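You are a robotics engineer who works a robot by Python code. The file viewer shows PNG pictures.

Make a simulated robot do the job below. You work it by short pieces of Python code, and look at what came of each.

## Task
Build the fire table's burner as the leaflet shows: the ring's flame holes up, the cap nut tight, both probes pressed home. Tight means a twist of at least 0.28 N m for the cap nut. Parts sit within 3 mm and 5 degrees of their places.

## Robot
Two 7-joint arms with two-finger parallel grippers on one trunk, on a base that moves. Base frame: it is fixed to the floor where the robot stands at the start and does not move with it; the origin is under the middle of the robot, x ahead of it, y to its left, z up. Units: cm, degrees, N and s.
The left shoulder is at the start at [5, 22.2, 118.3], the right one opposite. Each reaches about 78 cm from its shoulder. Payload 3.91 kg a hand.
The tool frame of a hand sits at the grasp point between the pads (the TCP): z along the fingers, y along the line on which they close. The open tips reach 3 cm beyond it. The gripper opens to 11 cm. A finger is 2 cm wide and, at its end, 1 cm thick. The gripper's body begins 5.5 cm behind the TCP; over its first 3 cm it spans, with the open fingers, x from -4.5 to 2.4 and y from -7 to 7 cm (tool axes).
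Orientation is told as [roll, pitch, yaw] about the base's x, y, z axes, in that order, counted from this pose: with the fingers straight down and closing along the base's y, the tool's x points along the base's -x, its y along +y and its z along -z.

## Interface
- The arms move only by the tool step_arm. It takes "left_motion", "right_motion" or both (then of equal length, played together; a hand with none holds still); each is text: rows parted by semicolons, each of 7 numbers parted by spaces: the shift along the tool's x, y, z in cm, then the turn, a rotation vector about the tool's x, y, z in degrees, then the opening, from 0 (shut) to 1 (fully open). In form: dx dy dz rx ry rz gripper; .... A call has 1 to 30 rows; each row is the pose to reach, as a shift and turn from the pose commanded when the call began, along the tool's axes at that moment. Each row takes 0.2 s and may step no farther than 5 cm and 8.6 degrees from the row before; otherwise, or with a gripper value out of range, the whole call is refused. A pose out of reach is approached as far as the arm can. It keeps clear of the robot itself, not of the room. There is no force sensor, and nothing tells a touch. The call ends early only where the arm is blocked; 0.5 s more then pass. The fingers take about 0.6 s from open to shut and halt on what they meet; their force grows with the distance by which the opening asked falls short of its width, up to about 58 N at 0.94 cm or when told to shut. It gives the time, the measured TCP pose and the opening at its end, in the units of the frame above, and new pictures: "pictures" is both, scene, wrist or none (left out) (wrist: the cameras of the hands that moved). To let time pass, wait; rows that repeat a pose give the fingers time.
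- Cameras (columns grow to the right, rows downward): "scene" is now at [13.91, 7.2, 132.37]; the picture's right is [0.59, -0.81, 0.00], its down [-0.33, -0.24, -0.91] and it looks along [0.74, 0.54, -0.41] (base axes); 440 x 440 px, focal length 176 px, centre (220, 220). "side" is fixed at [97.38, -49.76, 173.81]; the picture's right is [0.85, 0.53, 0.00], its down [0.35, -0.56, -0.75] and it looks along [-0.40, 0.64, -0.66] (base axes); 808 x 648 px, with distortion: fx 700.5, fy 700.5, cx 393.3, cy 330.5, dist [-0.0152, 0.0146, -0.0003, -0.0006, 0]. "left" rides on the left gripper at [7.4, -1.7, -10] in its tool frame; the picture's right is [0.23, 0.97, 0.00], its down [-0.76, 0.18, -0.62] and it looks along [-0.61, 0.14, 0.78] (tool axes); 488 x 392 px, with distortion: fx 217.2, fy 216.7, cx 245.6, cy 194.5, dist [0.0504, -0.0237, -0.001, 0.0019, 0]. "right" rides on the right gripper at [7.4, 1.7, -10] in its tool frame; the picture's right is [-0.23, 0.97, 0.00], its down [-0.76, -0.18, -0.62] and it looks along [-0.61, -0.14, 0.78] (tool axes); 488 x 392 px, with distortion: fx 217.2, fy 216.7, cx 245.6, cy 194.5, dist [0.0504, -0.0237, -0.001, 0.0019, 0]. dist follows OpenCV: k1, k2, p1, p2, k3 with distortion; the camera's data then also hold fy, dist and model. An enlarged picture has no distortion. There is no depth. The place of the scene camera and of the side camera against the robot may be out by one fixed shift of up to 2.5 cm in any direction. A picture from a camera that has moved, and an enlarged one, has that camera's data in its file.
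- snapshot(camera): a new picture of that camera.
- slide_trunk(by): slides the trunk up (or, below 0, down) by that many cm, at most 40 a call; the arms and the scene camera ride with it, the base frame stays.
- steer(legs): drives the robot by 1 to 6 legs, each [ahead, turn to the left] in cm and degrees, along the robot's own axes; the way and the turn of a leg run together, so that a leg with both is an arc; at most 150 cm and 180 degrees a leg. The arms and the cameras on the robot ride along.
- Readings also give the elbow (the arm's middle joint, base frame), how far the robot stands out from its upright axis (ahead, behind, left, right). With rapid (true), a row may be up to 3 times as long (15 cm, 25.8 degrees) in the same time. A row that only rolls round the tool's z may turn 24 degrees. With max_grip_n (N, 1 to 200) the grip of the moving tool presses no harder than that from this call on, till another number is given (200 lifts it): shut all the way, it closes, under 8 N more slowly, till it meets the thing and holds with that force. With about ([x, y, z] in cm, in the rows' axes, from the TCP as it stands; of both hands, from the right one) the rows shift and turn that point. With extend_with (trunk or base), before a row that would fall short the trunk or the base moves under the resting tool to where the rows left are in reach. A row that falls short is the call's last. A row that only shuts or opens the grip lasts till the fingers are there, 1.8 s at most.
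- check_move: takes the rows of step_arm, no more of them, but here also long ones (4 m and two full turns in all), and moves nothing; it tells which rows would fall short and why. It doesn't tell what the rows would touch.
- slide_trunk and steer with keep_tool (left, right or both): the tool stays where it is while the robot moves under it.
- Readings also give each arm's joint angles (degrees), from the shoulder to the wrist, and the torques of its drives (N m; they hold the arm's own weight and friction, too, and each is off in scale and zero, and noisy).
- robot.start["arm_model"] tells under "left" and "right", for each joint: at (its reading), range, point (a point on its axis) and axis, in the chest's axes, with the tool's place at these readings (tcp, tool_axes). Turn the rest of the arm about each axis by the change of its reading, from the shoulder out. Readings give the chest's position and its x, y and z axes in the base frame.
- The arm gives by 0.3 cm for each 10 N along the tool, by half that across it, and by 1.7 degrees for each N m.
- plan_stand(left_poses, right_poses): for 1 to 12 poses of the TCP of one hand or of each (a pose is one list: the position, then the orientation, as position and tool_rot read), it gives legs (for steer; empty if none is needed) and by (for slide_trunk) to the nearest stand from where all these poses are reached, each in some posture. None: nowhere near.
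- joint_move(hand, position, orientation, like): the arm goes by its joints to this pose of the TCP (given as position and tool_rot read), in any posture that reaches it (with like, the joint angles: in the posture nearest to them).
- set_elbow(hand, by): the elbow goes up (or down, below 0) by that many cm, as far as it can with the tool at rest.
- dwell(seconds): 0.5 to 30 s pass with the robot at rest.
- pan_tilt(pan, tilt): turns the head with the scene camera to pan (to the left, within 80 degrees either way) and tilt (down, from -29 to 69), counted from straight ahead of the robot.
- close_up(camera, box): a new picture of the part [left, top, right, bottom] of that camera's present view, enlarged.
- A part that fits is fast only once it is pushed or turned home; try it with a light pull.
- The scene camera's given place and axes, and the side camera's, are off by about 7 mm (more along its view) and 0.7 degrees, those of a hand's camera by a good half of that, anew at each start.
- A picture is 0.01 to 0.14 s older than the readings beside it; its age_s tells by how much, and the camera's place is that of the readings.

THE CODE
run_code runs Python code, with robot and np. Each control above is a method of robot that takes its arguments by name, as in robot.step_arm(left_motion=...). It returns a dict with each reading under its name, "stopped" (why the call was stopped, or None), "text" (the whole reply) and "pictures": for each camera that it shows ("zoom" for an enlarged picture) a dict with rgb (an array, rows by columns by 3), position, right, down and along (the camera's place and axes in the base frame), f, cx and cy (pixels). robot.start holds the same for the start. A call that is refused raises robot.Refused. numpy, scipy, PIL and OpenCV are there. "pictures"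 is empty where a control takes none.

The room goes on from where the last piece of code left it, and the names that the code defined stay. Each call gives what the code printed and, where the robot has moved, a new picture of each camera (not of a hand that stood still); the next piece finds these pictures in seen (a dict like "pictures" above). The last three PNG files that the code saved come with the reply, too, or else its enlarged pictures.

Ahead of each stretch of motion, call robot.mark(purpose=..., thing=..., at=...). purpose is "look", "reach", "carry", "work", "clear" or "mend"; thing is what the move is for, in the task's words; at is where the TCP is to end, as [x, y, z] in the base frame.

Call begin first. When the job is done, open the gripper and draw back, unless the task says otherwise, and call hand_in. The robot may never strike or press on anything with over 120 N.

Request:
begin()

```text
The code runs in /workdir/runs/start0.
clock: 0.0
left_position: [27.3, 38.17, 112.34]
left_tool_rot: [0.1, -0.1, 0.1]
left_opening: 10.99
left_joint angles: [30.8, 112.8, -14.0, 125.5, 116.6, -93.1, 27.4]
left_joint torques: [3.45, 7.46, 5.43, -2.53, 0.01, 0.01, 0.03]
left_elbow: [0.86, 49.95, 128.86]
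right_position: [48.51, -33.45, 112.35]
right_tool_rot: [0.0, 0.1, -0.2]
right_opening: 11.01
right_joint angles: [99.4, 53.6, -79.0, 81.9, -86.9, 109.1, -150.5]
right_joint torques: [8.28, -1.46, 7.86, -0.28, 0.02, -0.14, -0.04]
right_elbow: [23.7, -45.05, 121.76]
trunk travel left (down, up): [-42.5, 5.7]
robot x, y, heading: [0.11, -0.09, 0.1]
stands out: [53.2, 29.3, 57.0, 51.4]
chest position: [-0.01, 0.05, 118.35]
chest axes: [[1.0, 0.0, 0.0], [0.0, 1.0, 0.0], [0.0, 0.0, 1.0]]
head pan, tilt: [36.0, 24.3]
at 0 s; pictures: scene, right, left, side
```

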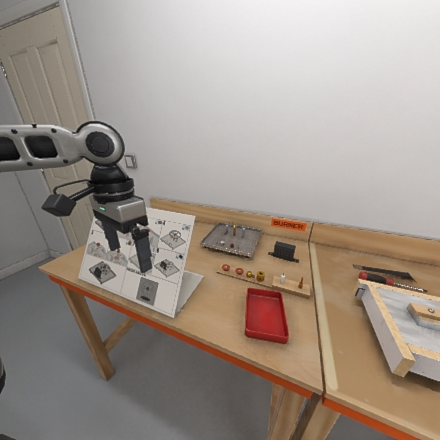

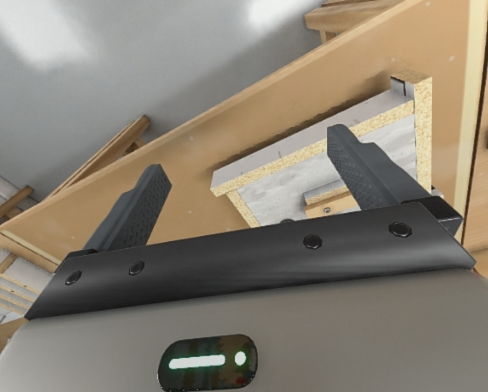

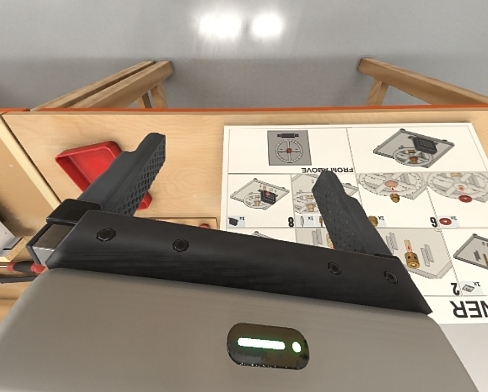

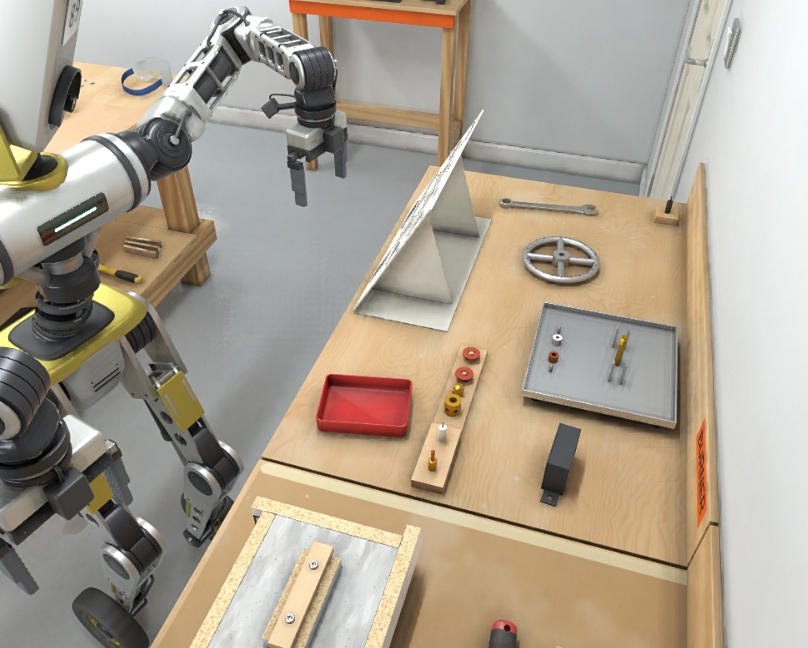

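```python
import numpy as np, cv2, json
from PIL import Image
print(robot.start.keys())
print({k:(v if k!='rgb' else v.shape) for k,v in robot.start['pictures']['scene'].items()})
print({k:(v if k!='rgb' else v.shape) for k,v in robot.start['pictures']['left'].items()})
print(robot.start['arm_model'])
r=robot.close_up(camera='scene',box=[75,200,205,330])
print(r['text'])
r=robot.close_up(camera='left',box=[215,115,488,335])
print(r['text'])
```

```text
dict_keys(['stopped', 'text', 'clock', 'left_position', 'left_tool_rot', 'left_opening', 'left_joint angles', 'left_joint torques', 'left_elbow', 'right_position', 'right_tool_rot', 'right_opening', 'right_joint angles', 'right_joint torques', 'right_elbow', 'trunk travel left (down, up)', 'robot x, y, heading', 'stands out', 'chest position', 'chest axes', 'head pan, tilt', 'pictures', 'arm_model'])
{'position': array([ 13.91,   7.2 , 132.37]), 'right': array([ 0.5876, -0.8092,  0.    ]), 'down': array([-0.3327, -0.2416, -0.9116]), 'along': array([ 0.7376,  0.5356, -0.4111]), 'f': 176.5, 'cx': 220.0, 'cy': 220.0, 'age_s': 0.026, 'rgb': (440, 440, 3)}
{'position': array([ 20.01,  36.55, 122.25]), 'right': array([-2.286e-01,  9.735e-01,  3.000e-04]), 'down': array([0.7616, 0.1786, 0.623 ]), 'along': array([ 0.6064,  0.1426, -0.7823]), 'f': 217.2, 'cx': 245.6, 'cy': 194.5, 'fy': 216.7, 'dist': array([ 0.0504, -0.0237, -0.001 ,  0.0019,  0.    ]), 'model': 'radial', 'age_s': 0.029, 'rgb': (392, 488, 3)}
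{'left': {'at': [30.83, 112.79, -14.01, 125.5, 116.64, -93.13, 27.44], 'range': [[-66.0, 170.0], [-23.0, 147.0], [-147.0, 147.0], [2.0, 144.0], [-164.0, 164.0], [-115.0, 115.0], [-172.0, 172.0]], 'point': [[5.0, 15.78, 0.0], [5.0, 22.22, 0.0], [3.23, 30.46, 2.97], [0.99, 49.85, 10.51], [9.94, 47.23, 11.92], [27.3, 38.24, 13.01], [27.31, 38.24, 7.51]], 'axis': [[0.0, -1.0, 0.0], [0.8587, 0.0, 0.5125], [0.1985, -0.9219, -0.3326], [0.2505, 0.3758, -0.8922], [-0.8867, 0.4591, -0.0556], [-0.4598, -0.888, -0.0006], [-0.0012, -0.0001, 1.0]], 'slides': [False, False, False, False, False, False, False], 'tcp': [27.32, 38.24, -5.99], 'tool_axes': [[-1.0, -0.0011, -0.0012], [-0.0011, 1.0, 0.0001], [0.0012, 0.0001, -1.0]]}, 'right': {'at': [99.38, 53.58, -79.05, 81.9, -86.86, 109.05, -150.52], 'range': [[-66.0, 170.0], [-23.0, 147.0], [-147.0, 147.0], [2.0, 144.0], [-164.0, 164.0], [-115.0, 115.0], [-172.0, 172.0]], 'point': [[5.0, -15.78, 0.0], [5.0, -22.22, 0.0], [10.23, -29.41, 0.86], [23.93, -45.01, 3.51], [32.47, -42.49, 6.63], [48.6, -33.41, 13.02], [48.6, -33.4, 7.52]], 'axis': [[0.0, -1.0, 0.0], [0.163, 0.0, -0.9866], [0.5858, -0.8047, 0.0968], [-0.3109, -0.1128, 0.9437], [0.8235, 0.4637, 0.3267], [-0.4908, 0.8713, 0.0005], [0.0, 0.0006, -1.0]], 'slides': [False, False, False, False, False, False, False], 'tcp': [48.6, -33.4, -5.98], 'tool_axes': [[-1.0, 0.0015, 0.0], [0.0015, 1.0, 0.0006], [0.0, 0.0006, -1.0]]}}
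3.39 times; it has an f, cx and cy of its own
1.80 times; it has an f, cx and cy of its own
at 0 s; pictures: 002_zoom.png, 003_zoom.png
```

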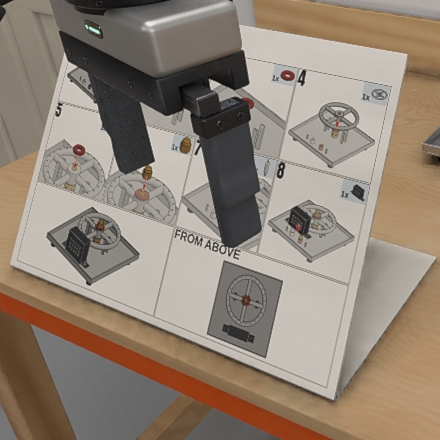

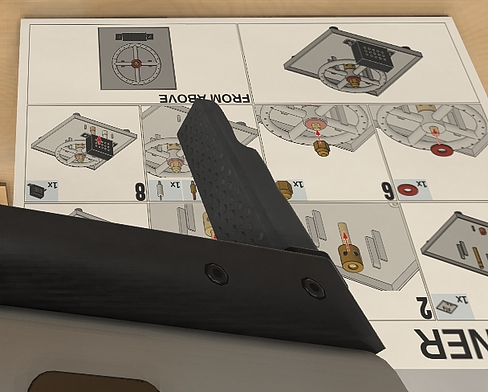

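```python
import os
def save(p,name,scale=1,rot=0):
    im=Image.fromarray(p['rgb'] if isinstance(p,dict) else p)
    if scale!=1: im=im.resize((int(im.width*scale),int(im.height*scale)),Image.LANCZOS)
    if rot: im=im.rotate(rot,expand=True)
    im.save(name)
def zoom(cam,box):
    r=robot.close_up(camera=cam,box=[int(b) for b in box]); return r['pictures']['zoom']
z1=zoom('side',[400,330,535,505]); save(z1,'a.png',1.4)
z2=zoom('side',[510,290,690,440]); save(z2,'b.png',1.4)
z3=zoom('side',[490,180,690,300]); save(z3,'c.png',1.4)
print({k:v for k,v in z1.items() if k!='rgb'}, z1['rgb'].shape)
```

```text
{'position': array([ 97.38, -49.76, 173.81]), 'right': array([0.8506, 0.5259, 0.    ]), 'down': array([ 0.3452, -0.5584, -0.7543]), 'along': array([-0.3967,  0.6416, -0.6565]), 'f': 2587.4, 'cx': 129.3, 'cy': 1.7, 'age_s': 0.046} (648, 808, 3)
at 0 s; pictures: a.png, b.png, c.png
```

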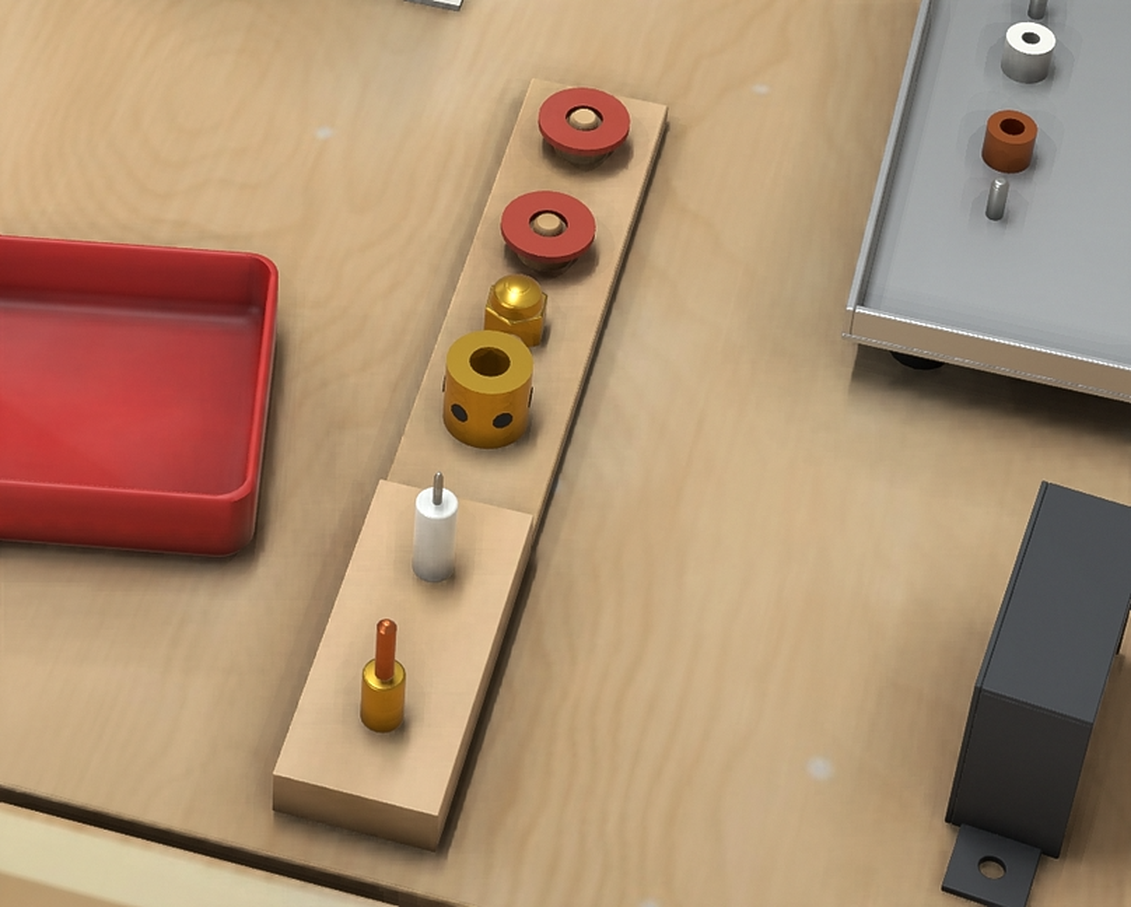

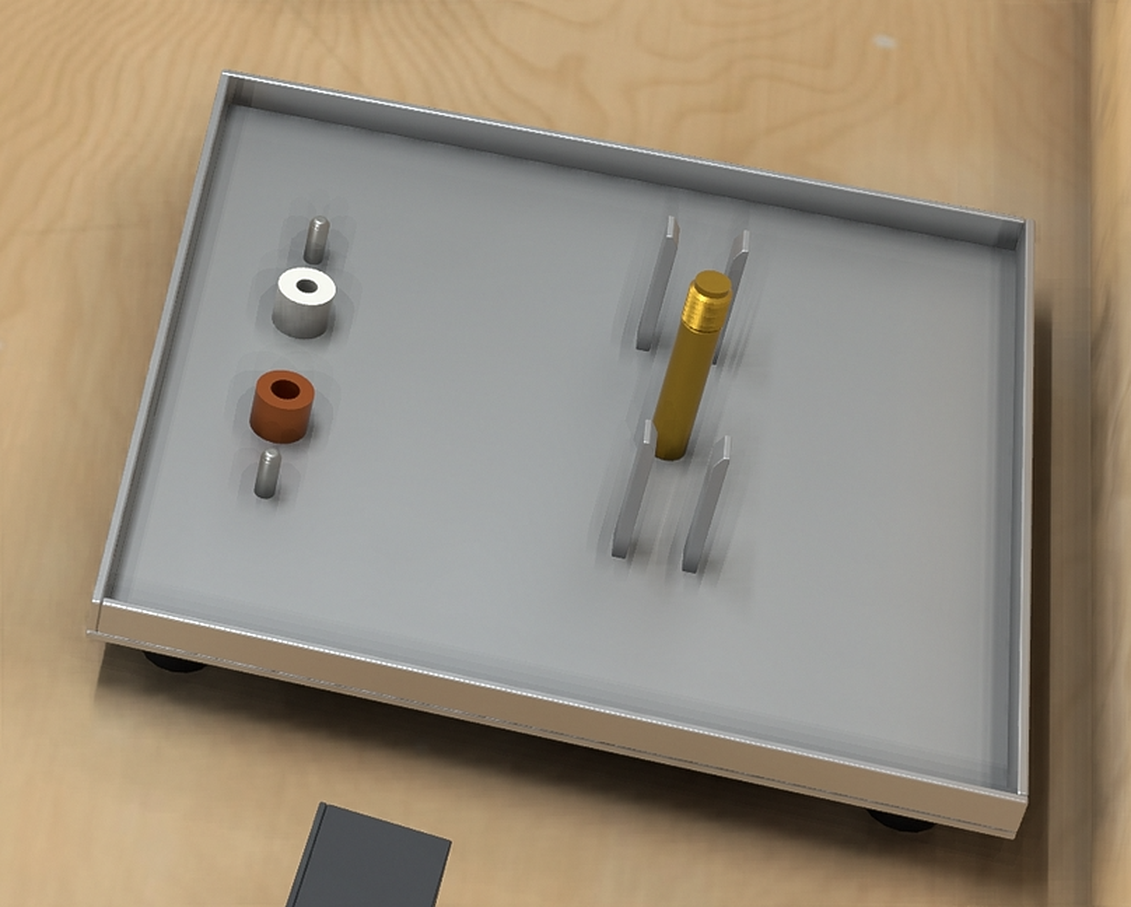

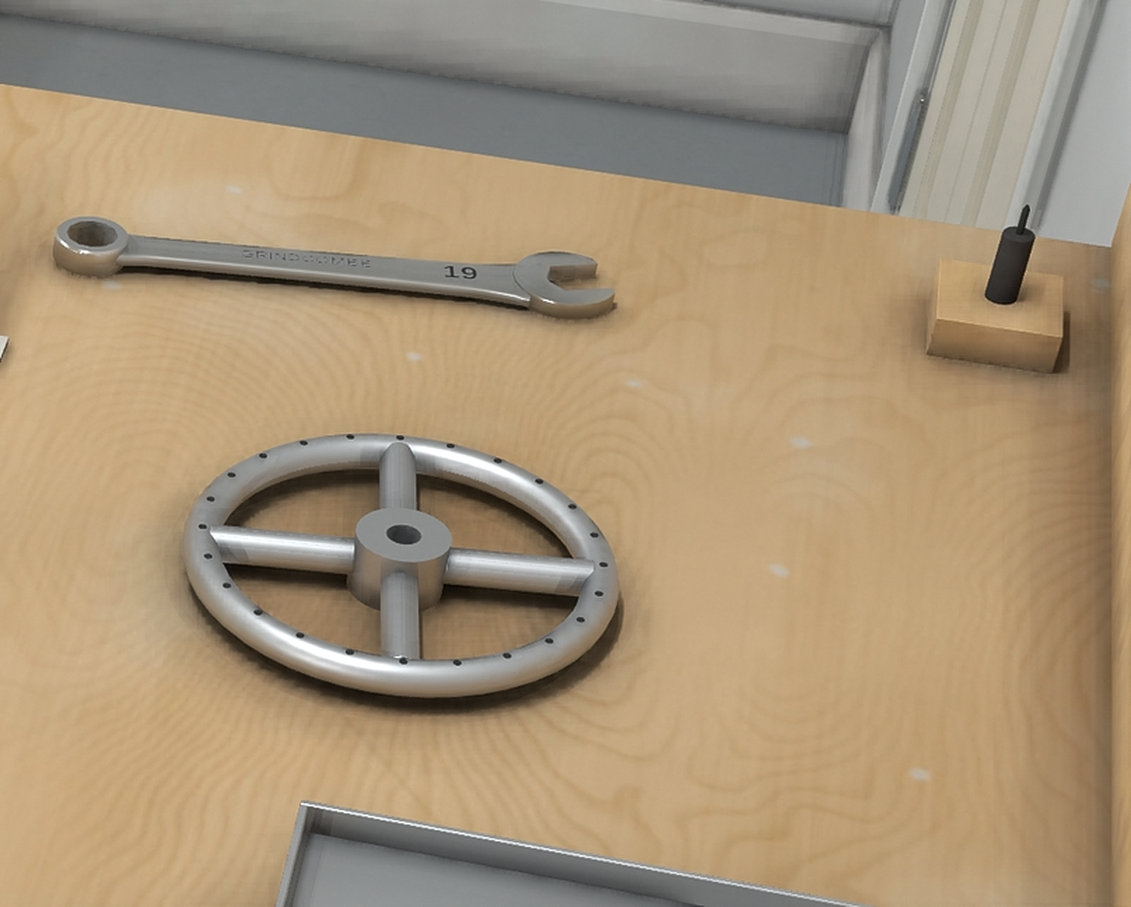

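```python
z1=zoom('left',[355,165,475,255]); z2=zoom('left',[385,200,488,300]); z3=zoom('left',[222,165,342,245]); z4=zoom('left',[250,120,350,180]);
z5=zoom('left',[355,115,475,185])
def tile(ps,name,cols=2,rot=0,scale=1):
    ims=[Image.fromarray(p['rgb'] if isinstance(p,dict) else p) for p in ps]
    if rot: ims=[i.rotate(rot,expand=True) for i in ims]
    if scale!=1: ims=[i.resize((int(i.width*scale),int(i.height*scale)),Image.LANCZOS) for i in ims]
    w=max(i.width for i in ims);h=max(i.height for i in ims)
    rows=(len(ims)+cols-1)//cols
    o=Image.new('RGB',(w*cols,h*rows))
    for k,i in enumerate(ims): o.paste(i,((k%cols)*w,(k//cols)*h))
    o.save(name)
tile([z1,z2,z3,z4],'a.png',2,180,1.4)
tile([z5],'b.png',1,180,1.6)
s=[zoom('scene',b) for b in ([135,210,208,283],[78,225,151,298],[115,255,188,328],[75,190,148,263])]
tile(s,'c.png',2,0,1.4)
```

```text
at 0 s; pictures: a.png, b.png, c.png
```

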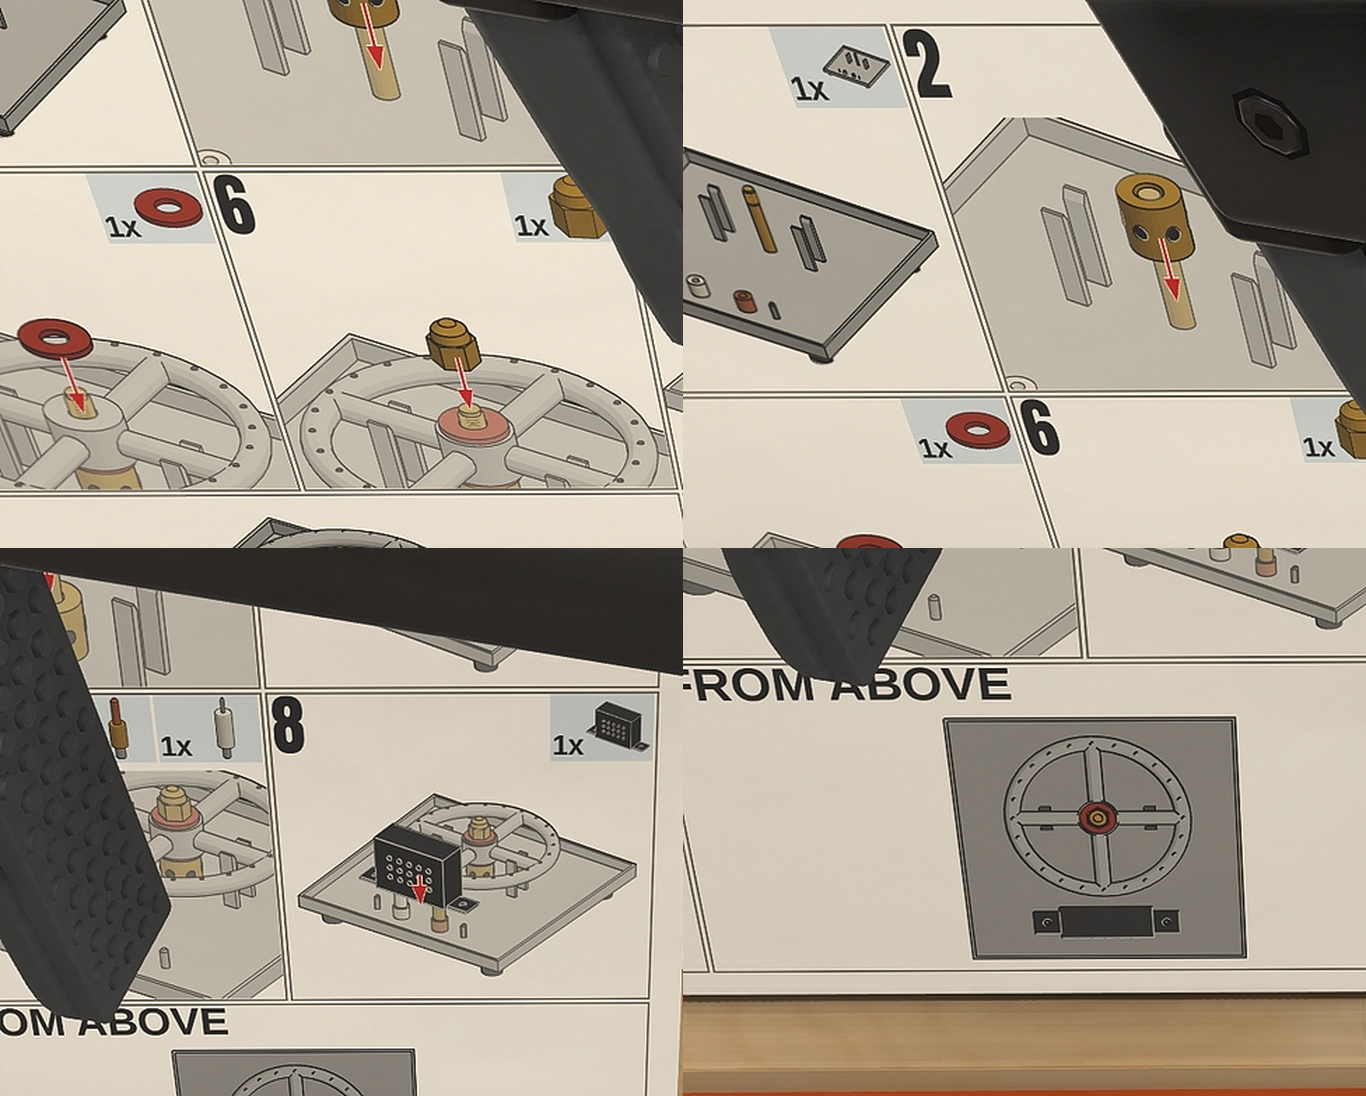

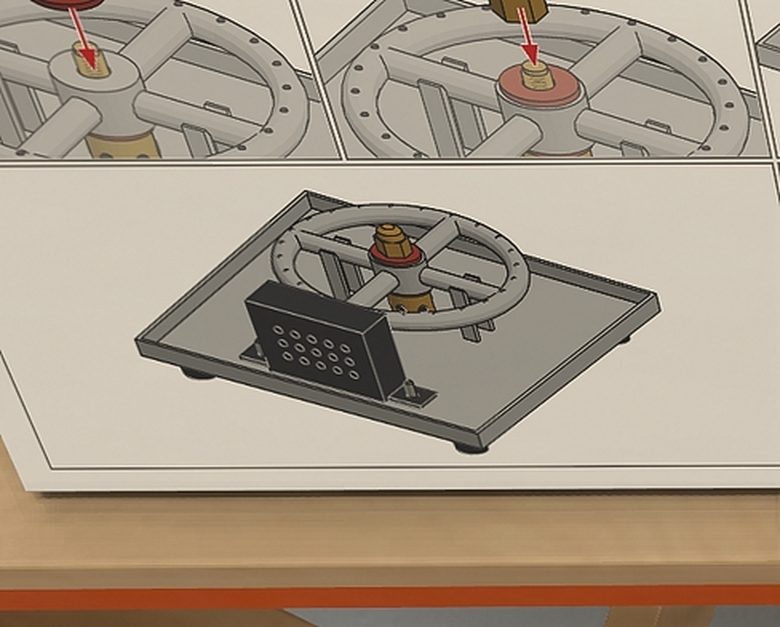

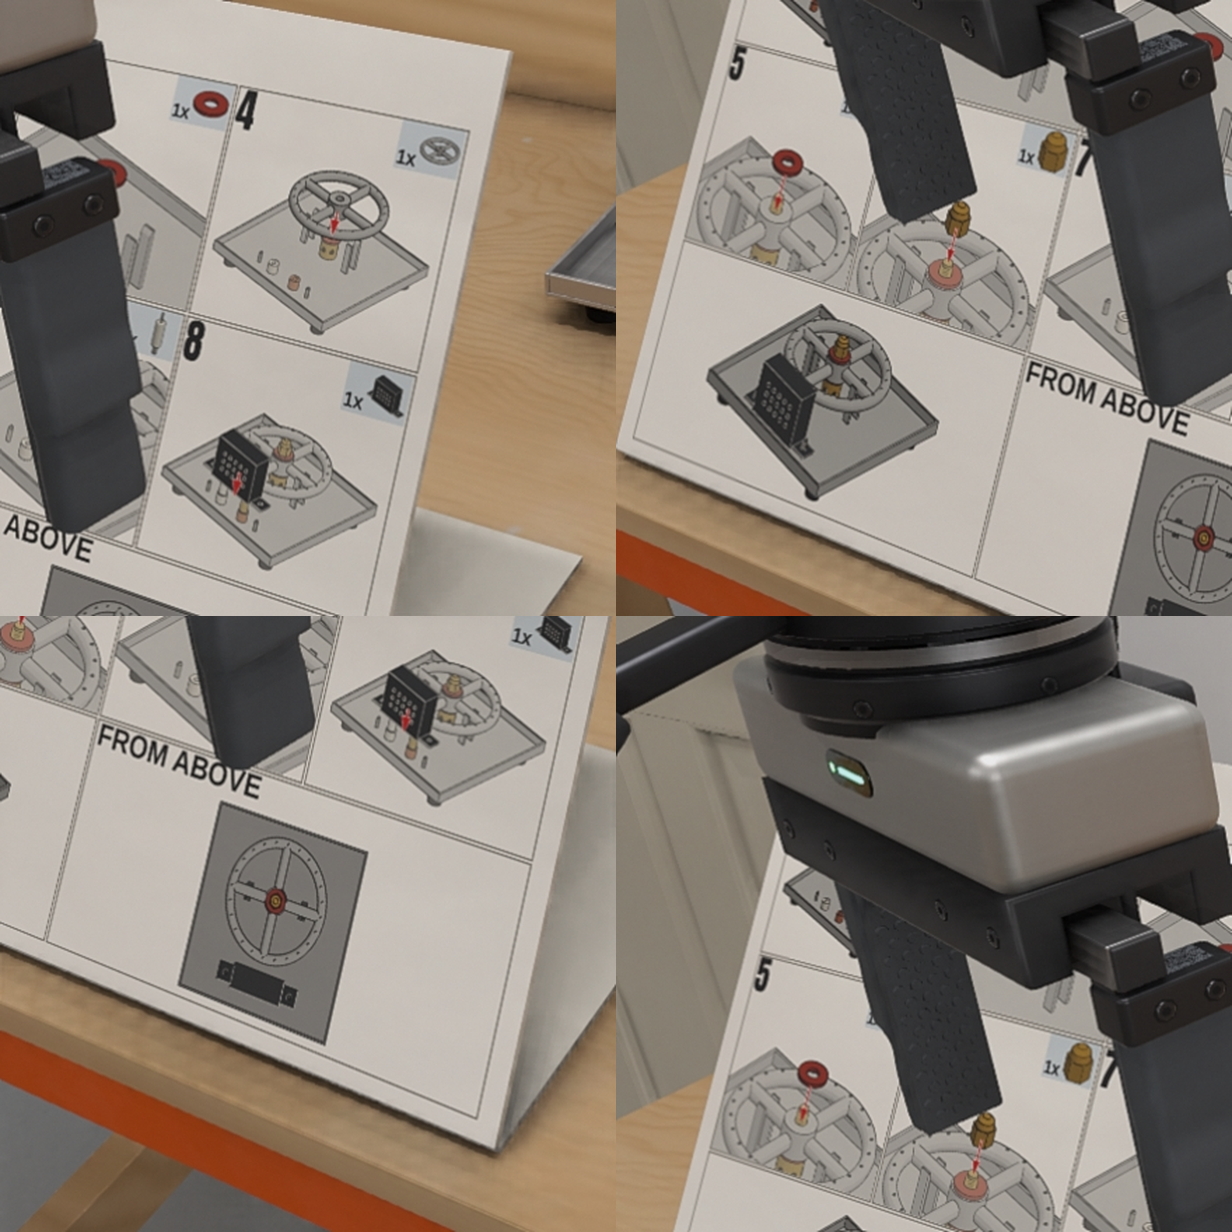

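```python
S1=zoom('scene',[195,205,268,278]); S2=zoom('scene',[212,235,285,308]); S3=zoom('scene',[250,230,323,303])
save(S1,'a.png',2.2);save(S2,'b.png',2.2);save(S3,'c.png',2.2)
for s in (S1,S2,S3): print({k:v for k,v in s.items() if k!='rgb'})
```

```text
{'position': array([ 13.91,   7.2 , 132.37]), 'right': array([ 0.5876, -0.8092,  0.    ]), 'down': array([-0.3327, -0.2416, -0.9116]), 'along': array([ 0.7376,  0.5356, -0.4111]), 'f': 1064.1, 'cx': 150.7, 'cy': 90.4, 'age_s': 0.026}
{'position': array([ 13.91,   7.2 , 132.37]), 'right': array([ 0.5876, -0.8092,  0.    ]), 'down': array([-0.3327, -0.2416, -0.9116]), 'along': array([ 0.7376,  0.5356, -0.4111]), 'f': 1064.1, 'cx': 48.2, 'cy': -90.4, 'age_s': 0.026}
{'position': array([ 13.91,   7.2 , 132.37]), 'right': array([ 0.5876, -0.8092,  0.    ]), 'down': array([-0.3327, -0.2416, -0.9116]), 'along': array([ 0.7376,  0.5356, -0.4111]), 'f': 1064.1, 'cx': -180.8, 'cy': -60.3, 'age_s': 0.026}
at 0 s; pictures: a.png, b.png, c.png
```

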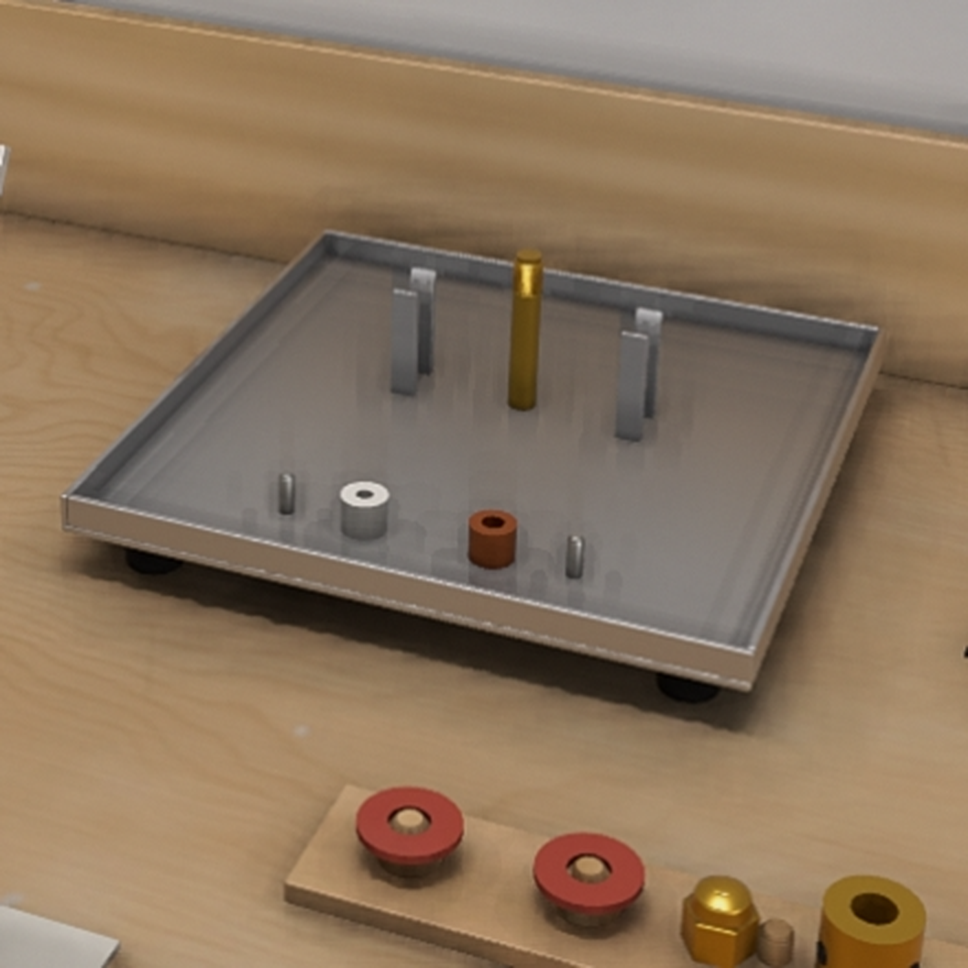

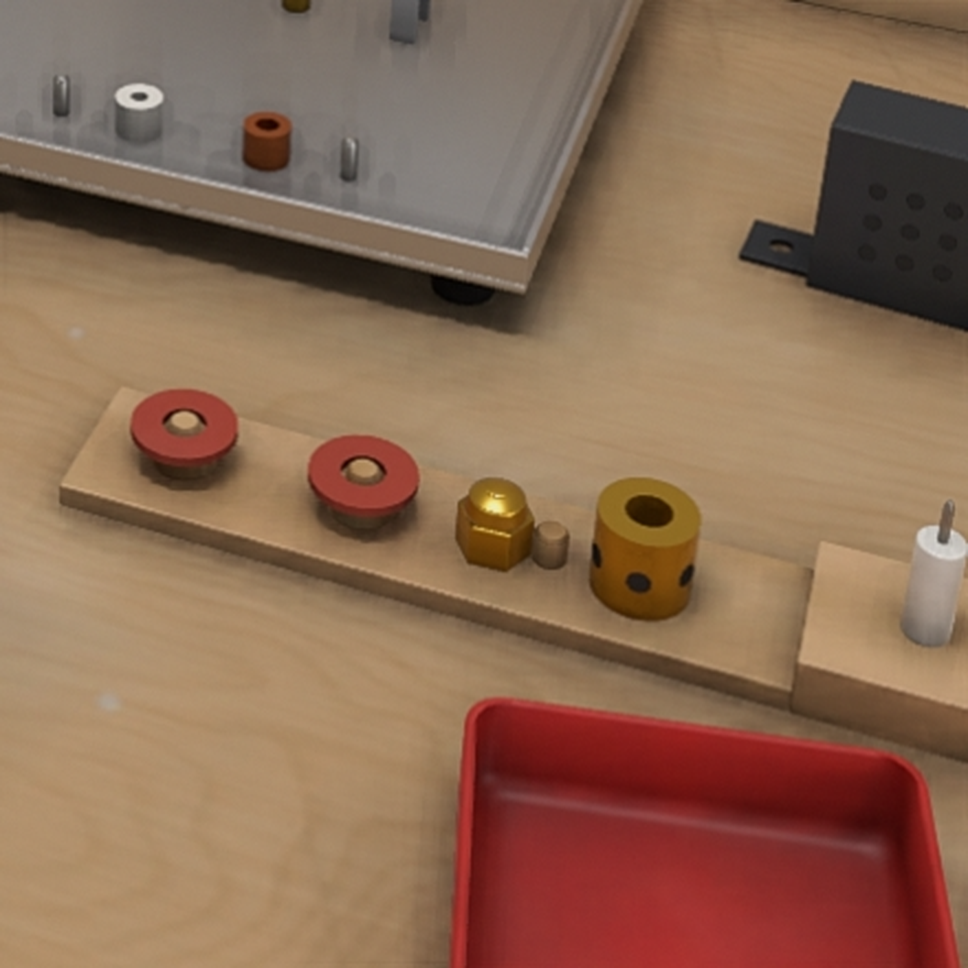

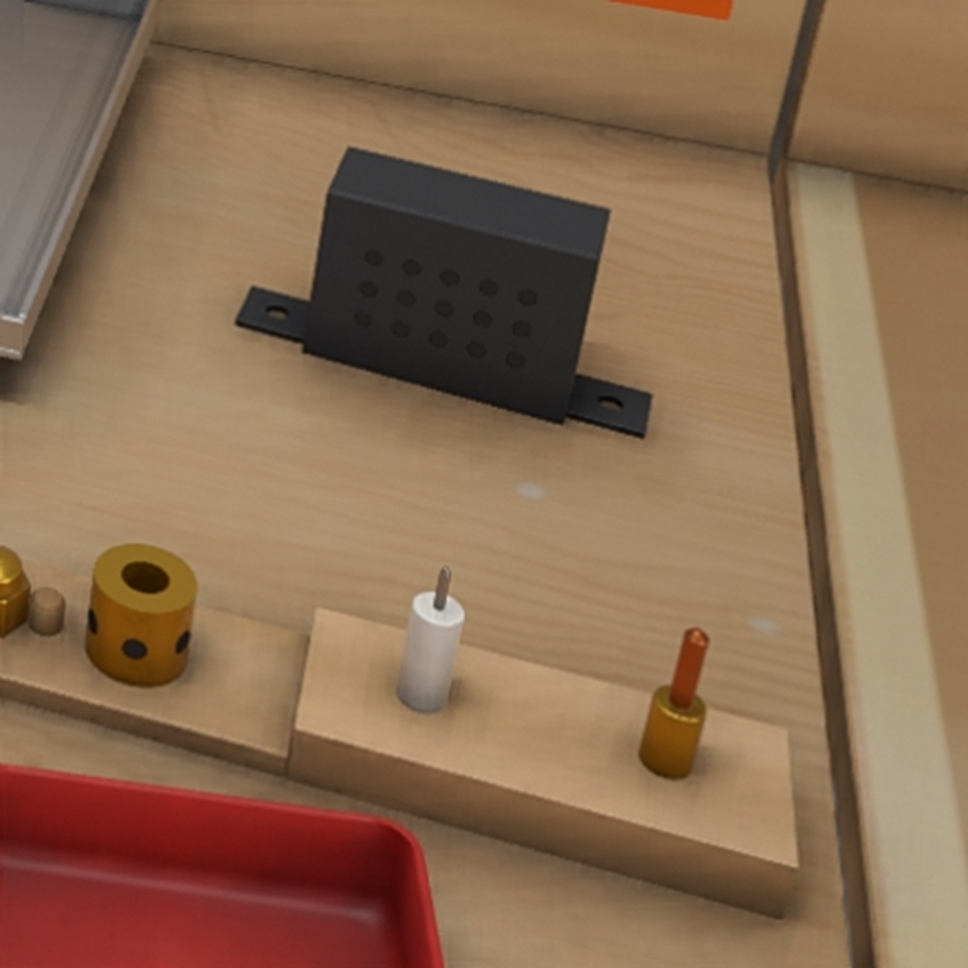

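```python
def ray(p,u,v,s=1.0):
    # u,v in the pixels of a picture scaled by s
    u=u/s; v=v/s
    f=p['f']; fy=p.get('fy',f)
    if p.get('dist') is not None:
        K=np.array([[f,0,p['cx']],[0,fy,p['cy']],[0,0,1.]])
        x,y=cv2.undistortPoints(np.array([[[u,v]]],float),K,np.array(p['dist'],float))[0,0]
    else: x=(u-p['cx'])/f; y=(v-p['cy'])/fy
    d=x*np.array(p['right'])+y*np.array(p['down'])+np.array(p['along'])
    return np.array(p['position'],float), d/np.linalg.norm(d)
def tri(*rays):
    A=np.zeros((3,3));b=np.zeros(3)
    for o,d in rays:
        M=np.eye(3)-np.outer(d,d);A+=M;b+=M@o
    X=np.linalg.solve(A,b)
    return X,[float(np.linalg.norm((np.eye(3)-np.outer(d,d))@(X-o))) for o,d in rays]
def onz(r,z):
    o,d=r; return o+d*(z-o[2])/d[2]
def proj(p,X,s=1.0):
    X=np.array(X,float)-np.array(p['position'])
    c=np.array([X@np.array(p['right']),X@np.array(p['down']),X@np.array(p['along'])])
    f=p['f']; fy=p.get('fy',f)
    if p.get('dist') is not None:
        K=np.array([[f,0,p['cx']],[0,fy,p['cy']],[0,0,1.]])
        return cv2.projectPoints(c[None],np.zeros(3),np.zeros(3),K,np.array(p['dist'],float))[0][0,0]*s
    return np.array([p['cx']+f*c[0]/c[2],p['cy']+fy*c[1]/c[2]])*s
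np.set_printoptions(precision=2,suppress=True,linewidth=150)
D1=zoom('side',[400,330,535,505]); D2=zoom('side',[510,290,690,440]); D3=zoom('side',[490,180,690,300])
pairs={
'stud_top':((S1,529,256),(D2,711,283)),
'white_sock':((S1,365,494),(D2,306,286)),
'brown_sock':((S1,493,522),(D2,285,389)),
'pinL_top':((S1,287,476),(D2,319,220)),
'pinR_top':((S1,576,538),(D2,271,453)),
'pan_FL':((S1,64,495),(D2,223,72)),
'pan_FR':((S1,755,653),(D2,94,600)),
'pan_BL':((S1,326,231),(D2,1033,220)),
'pan_BR':((S1,884,328),(D2,1027,797)),
'g1':((S2,185,424),(D1,584,119)),
'g2':((S2,363,473),(D1,548,224)),
'mixer_top':((S2,649,511),(D1,489,361)),
'nut_top':((S2,496,488),(D1,518,285)),
'white_tip':((S3,445,569),(D1,438,475)),
'white_top':((S3,438,608),(D1,437,502)),
'cu_tip':((S3,697,632),(D1,386,624)),
'cu_top':((S3,680,703),(D1,384,672)),
'guard_holeR':((S3,610,403),(D1,992,867)),
'guard_TFR':((S3,600,259),(D1,981,689)),
'guard_TBR':((S3,610,211),(D1,1092,722)),
'guard_TFL':((S3,331,193),(D1,1044,483)),
'block_FR':((S3,797,866),(D1,274,774)),
'block_BR':((S3,787,729),(D1,437,815)),
'block_FRb':((S3,783,914),(D1,274,808)),
'strip_FL':((S2,61,486),(D1,533,79)),
'strip_BL':((S2,123,388),(D1,667,105)),
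}
P0={}
for k,(a,b) in pairs.items():
    X,e=tri(ray(a[0],a[1],a[2],2.2),ray(b[0],b[1],b[2],1.4)); P0[k]=X; print(k,X,np.round(e,2))
```

```text
stud_top [83.74 48.51 93.46] [0.09 0.09]
white_sock [72.44 48.11 88.49] [0.19 0.19]
brown_sock [73.63 43.5  88.43] [0.18 0.18]
pinL_top [71.66 51.02 88.62] [0.15 0.15]
pinR_top [74.34 40.59 88.52] [0.17 0.17]
pan_FL [66.18 56.76 88.39] [0.24 0.24]
pan_FR [72.29 32.72 88.18] [0.19 0.19]
pan_BL [90.44 63.09 88.08] [0.02 0.02]
pan_BR [96.6  39.14 87.9 ] [0.01 0.01]
g1 [60.2  37.74 86.89] [0.3 0.3]
g2 [61.52 32.45 86.8 ] [0.29 0.29]
mixer_top [63.38 24.57 88.13] [0.3 0.3]
nut_top [62.34 28.64 87.58] [0.32 0.32]
white_tip [65.33 17.36 90.7 ] [0.33 0.33]
white_top [65.34 17.37 89.42] [0.3 0.3]
cu_tip [66.81 11.52 90.64] [0.33 0.33]
cu_top [66.8  11.54 88.36] [0.29 0.29]
guard_holeR [84.2  17.21 84.61] [0.18 0.18]
guard_TFR [82.51 18.14 90.79] [0.16 0.16]
guard_TBR [85.64 18.67 90.77] [0.13 0.13]
guard_TFL [81.14 26.34 90.9 ] [0.13 0.13]
block_FR [65.19  8.03 86.31] [0.35 0.35]
block_BR [69.97  9.24 86.29] [0.3 0.3]
block_FRb [65.21  8.04 84.67] [0.35 0.35]
strip_FL [57.09 40.   85.58] [0.3 0.3]
strip_BL [61.85 41.21 85.6 ] [0.25 0.25]
at 0 s; pictures: 019_zoom.png, 020_zoom.png, 021_zoom.png
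```

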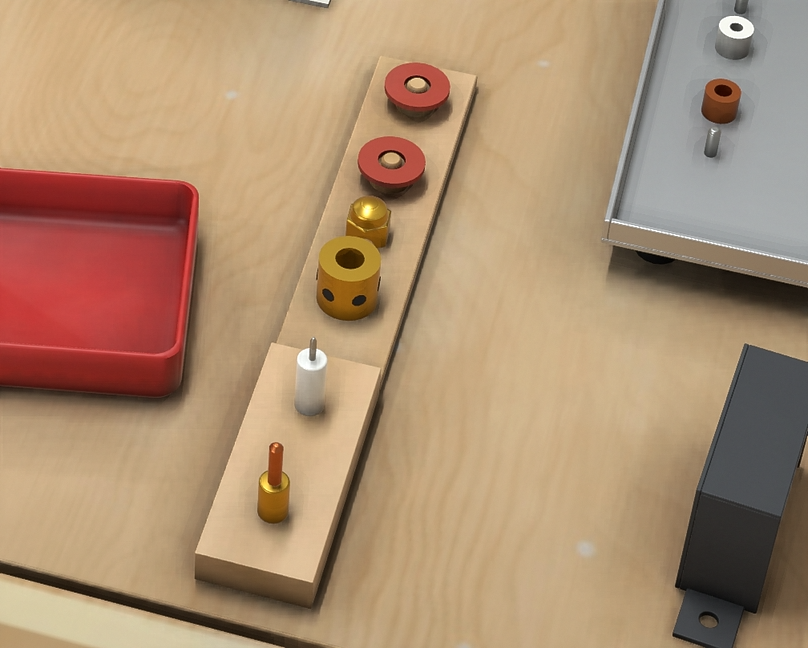

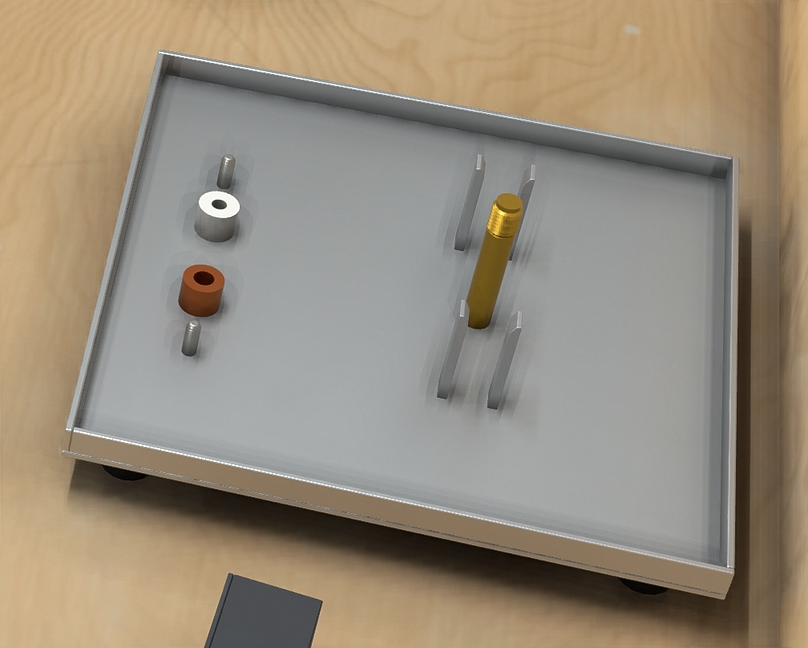

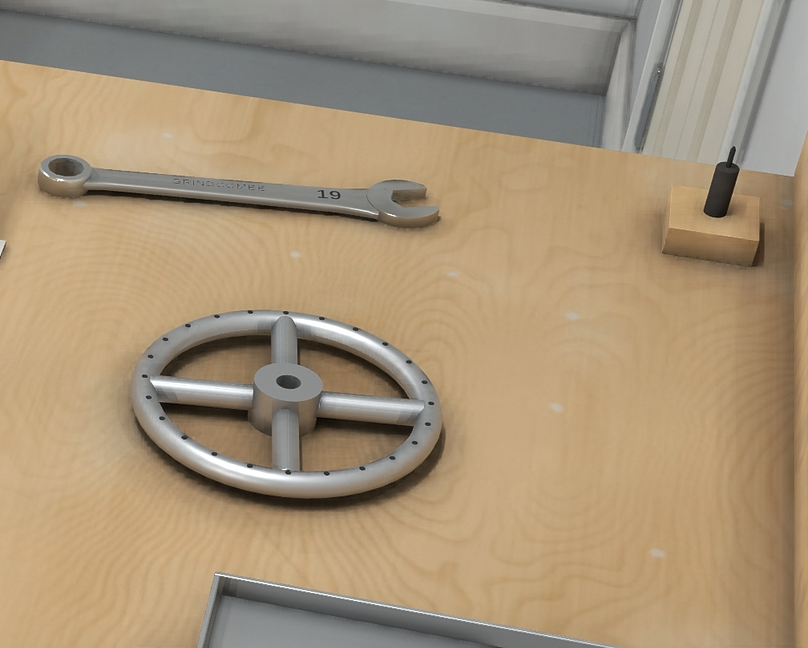

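```python
side=robot.snapshot(camera='side')['pictures']['side']; scn=robot.start['pictures']['scene']
th=np.radians(14.3); Rb=np.array([[np.cos(th),-np.sin(th),0],[np.sin(th),np.cos(th),0],[0,0,1]])
def B(X): return Rb.T@np.array(X)
for n,(u,v,z) in dict(edge1=(262,459,84.5),edge2=(433,167,84.5),corner_back=(688,203,84.5),backR=(688,568,84.5),leafBL=(354,313,84.5),leafBR=(447,331,84.5),leafBR2=(490,219,84.5),tray1=(326,377,87.5),tray2=(411,380,87.5),tray3=(408,428,87.5),tray4=(317,422,87.5),wheelL=(203,525,8),wheelR=(110,620,10),kneeL=(213,470,30),edge3=(150,647,84.5)).items():
    X=onz(ray(side,u,v),z); print(n,X,B(X))
for n,(u,v,z) in dict(ring=(288,382,87.2),wr1=(64,165,85.5),wr2=(405,198,85.3),black=(716,213,86.5)).items():
    X=onz(ray(D3,u,v),z); print(n,X,B(X))
for k,v in P0.items(): print(k,B(v))
print('leaf top', tri(ray(side,430,213),ray(scn,195.5,216)))
g1=zoom('side',[255,95,390,215]); save(g1,'a.png',1.3)
g2=zoom('scene',[90,200,165,275]); save(g2,'b.png',2.2)
g3=zoom('side',[0,250,320,648]); save(g3,'c.png',1.3)
```

```text
edge1 [42.01 -0.28 84.5 ] [ 40.64 -10.65  84.5 ]
edge2 [17.6  99.34 84.5 ] [41.59 91.91 84.5 ]
corner_back [ 80.05 116.43  84.5 ] [106.33  93.05  84.5 ]
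backR [105.23  16.12  84.5 ] [105.95 -10.37  84.5 ]
leafBL [33.93 37.92 84.5 ] [42.24 28.37 84.5 ]
leafBR [52.36 42.88 84.5 ] [61.33 28.62 84.5 ]
leafBR2 [41.74 83.98 84.5 ] [61.19 71.07 84.5 ]
tray1 [41.74 17.91 87.5 ] [44.87  7.05 87.5 ]
tray2 [54.72 25.07 87.5 ] [59.22 10.78 87.5 ]
tray3 [59.89 15.4  87.5 ] [61.84  0.13 87.5 ]
tray4 [46.6   8.69 87.5 ] [47.3  -3.09 87.5 ]
wheelL [-4.45 15.92  8.  ] [-0.38 16.53  8.  ]
wheelR [ -3.76 -16.51  10.  ] [ -7.72 -15.07  10.  ]
kneeL [-0.11 20.59 30.  ] [ 4.98 19.98 30.  ]
edge3 [ 49.4 -31.4  84.5] [ 40.11 -42.63  84.5 ]
ring [62.74 75.19 87.2 ] [79.36 57.37 87.2 ]
wr1 [41.96 92.19 85.5 ] [63.43 78.97 85.5 ]
wr2 [60.81 99.75 85.3 ] [83.56 81.64 85.3 ]
black [ 77.38 105.7   86.5 ] [101.09  83.31  86.5 ]
stud_top [93.13 26.32 93.46]
white_sock [82.08 28.73 88.49]
brown_sock [82.09 23.96 88.43]
pinL_top [82.05 31.74 88.62]
pinR_top [82.06 20.97 88.52]
pan_FL [78.15 38.65 88.39]
pan_FR [78.13 13.85 88.18]
pan_BL [103.22  38.8   88.08]
pan_BR [103.27  14.06  87.9 ]
g1 [67.65 21.7  86.89]
g2 [67.63 16.24 86.8 ]
mixer_top [67.48  8.15 88.13]
nut_top [67.48 12.36 87.58]
white_tip [67.59  0.69 90.7 ]
white_top [67.61  0.7  89.42]
cu_tip [67.58 -5.33 90.64]
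cu_top [67.58 -5.32 88.36]
guard_holeR [85.85 -4.12 84.61]
guard_TFR [84.43 -2.8  90.79]
guard_TBR [87.59 -3.06 90.77]
guard_TFL [85.13  5.48 90.9 ]
block_FR [65.15 -8.32 86.31]
block_BR [70.08 -8.33 86.29]
block_FRb [65.18 -8.32 84.67]
strip_FL [65.2  24.66 85.58]
strip_BL [70.11 24.65 85.6 ]
leaf top (array([ 48.69,  41.09, 111.42]), [0.5964462985987989, 0.596446298598769])
at 0 s; pictures: a.png, b.png, c.png
```

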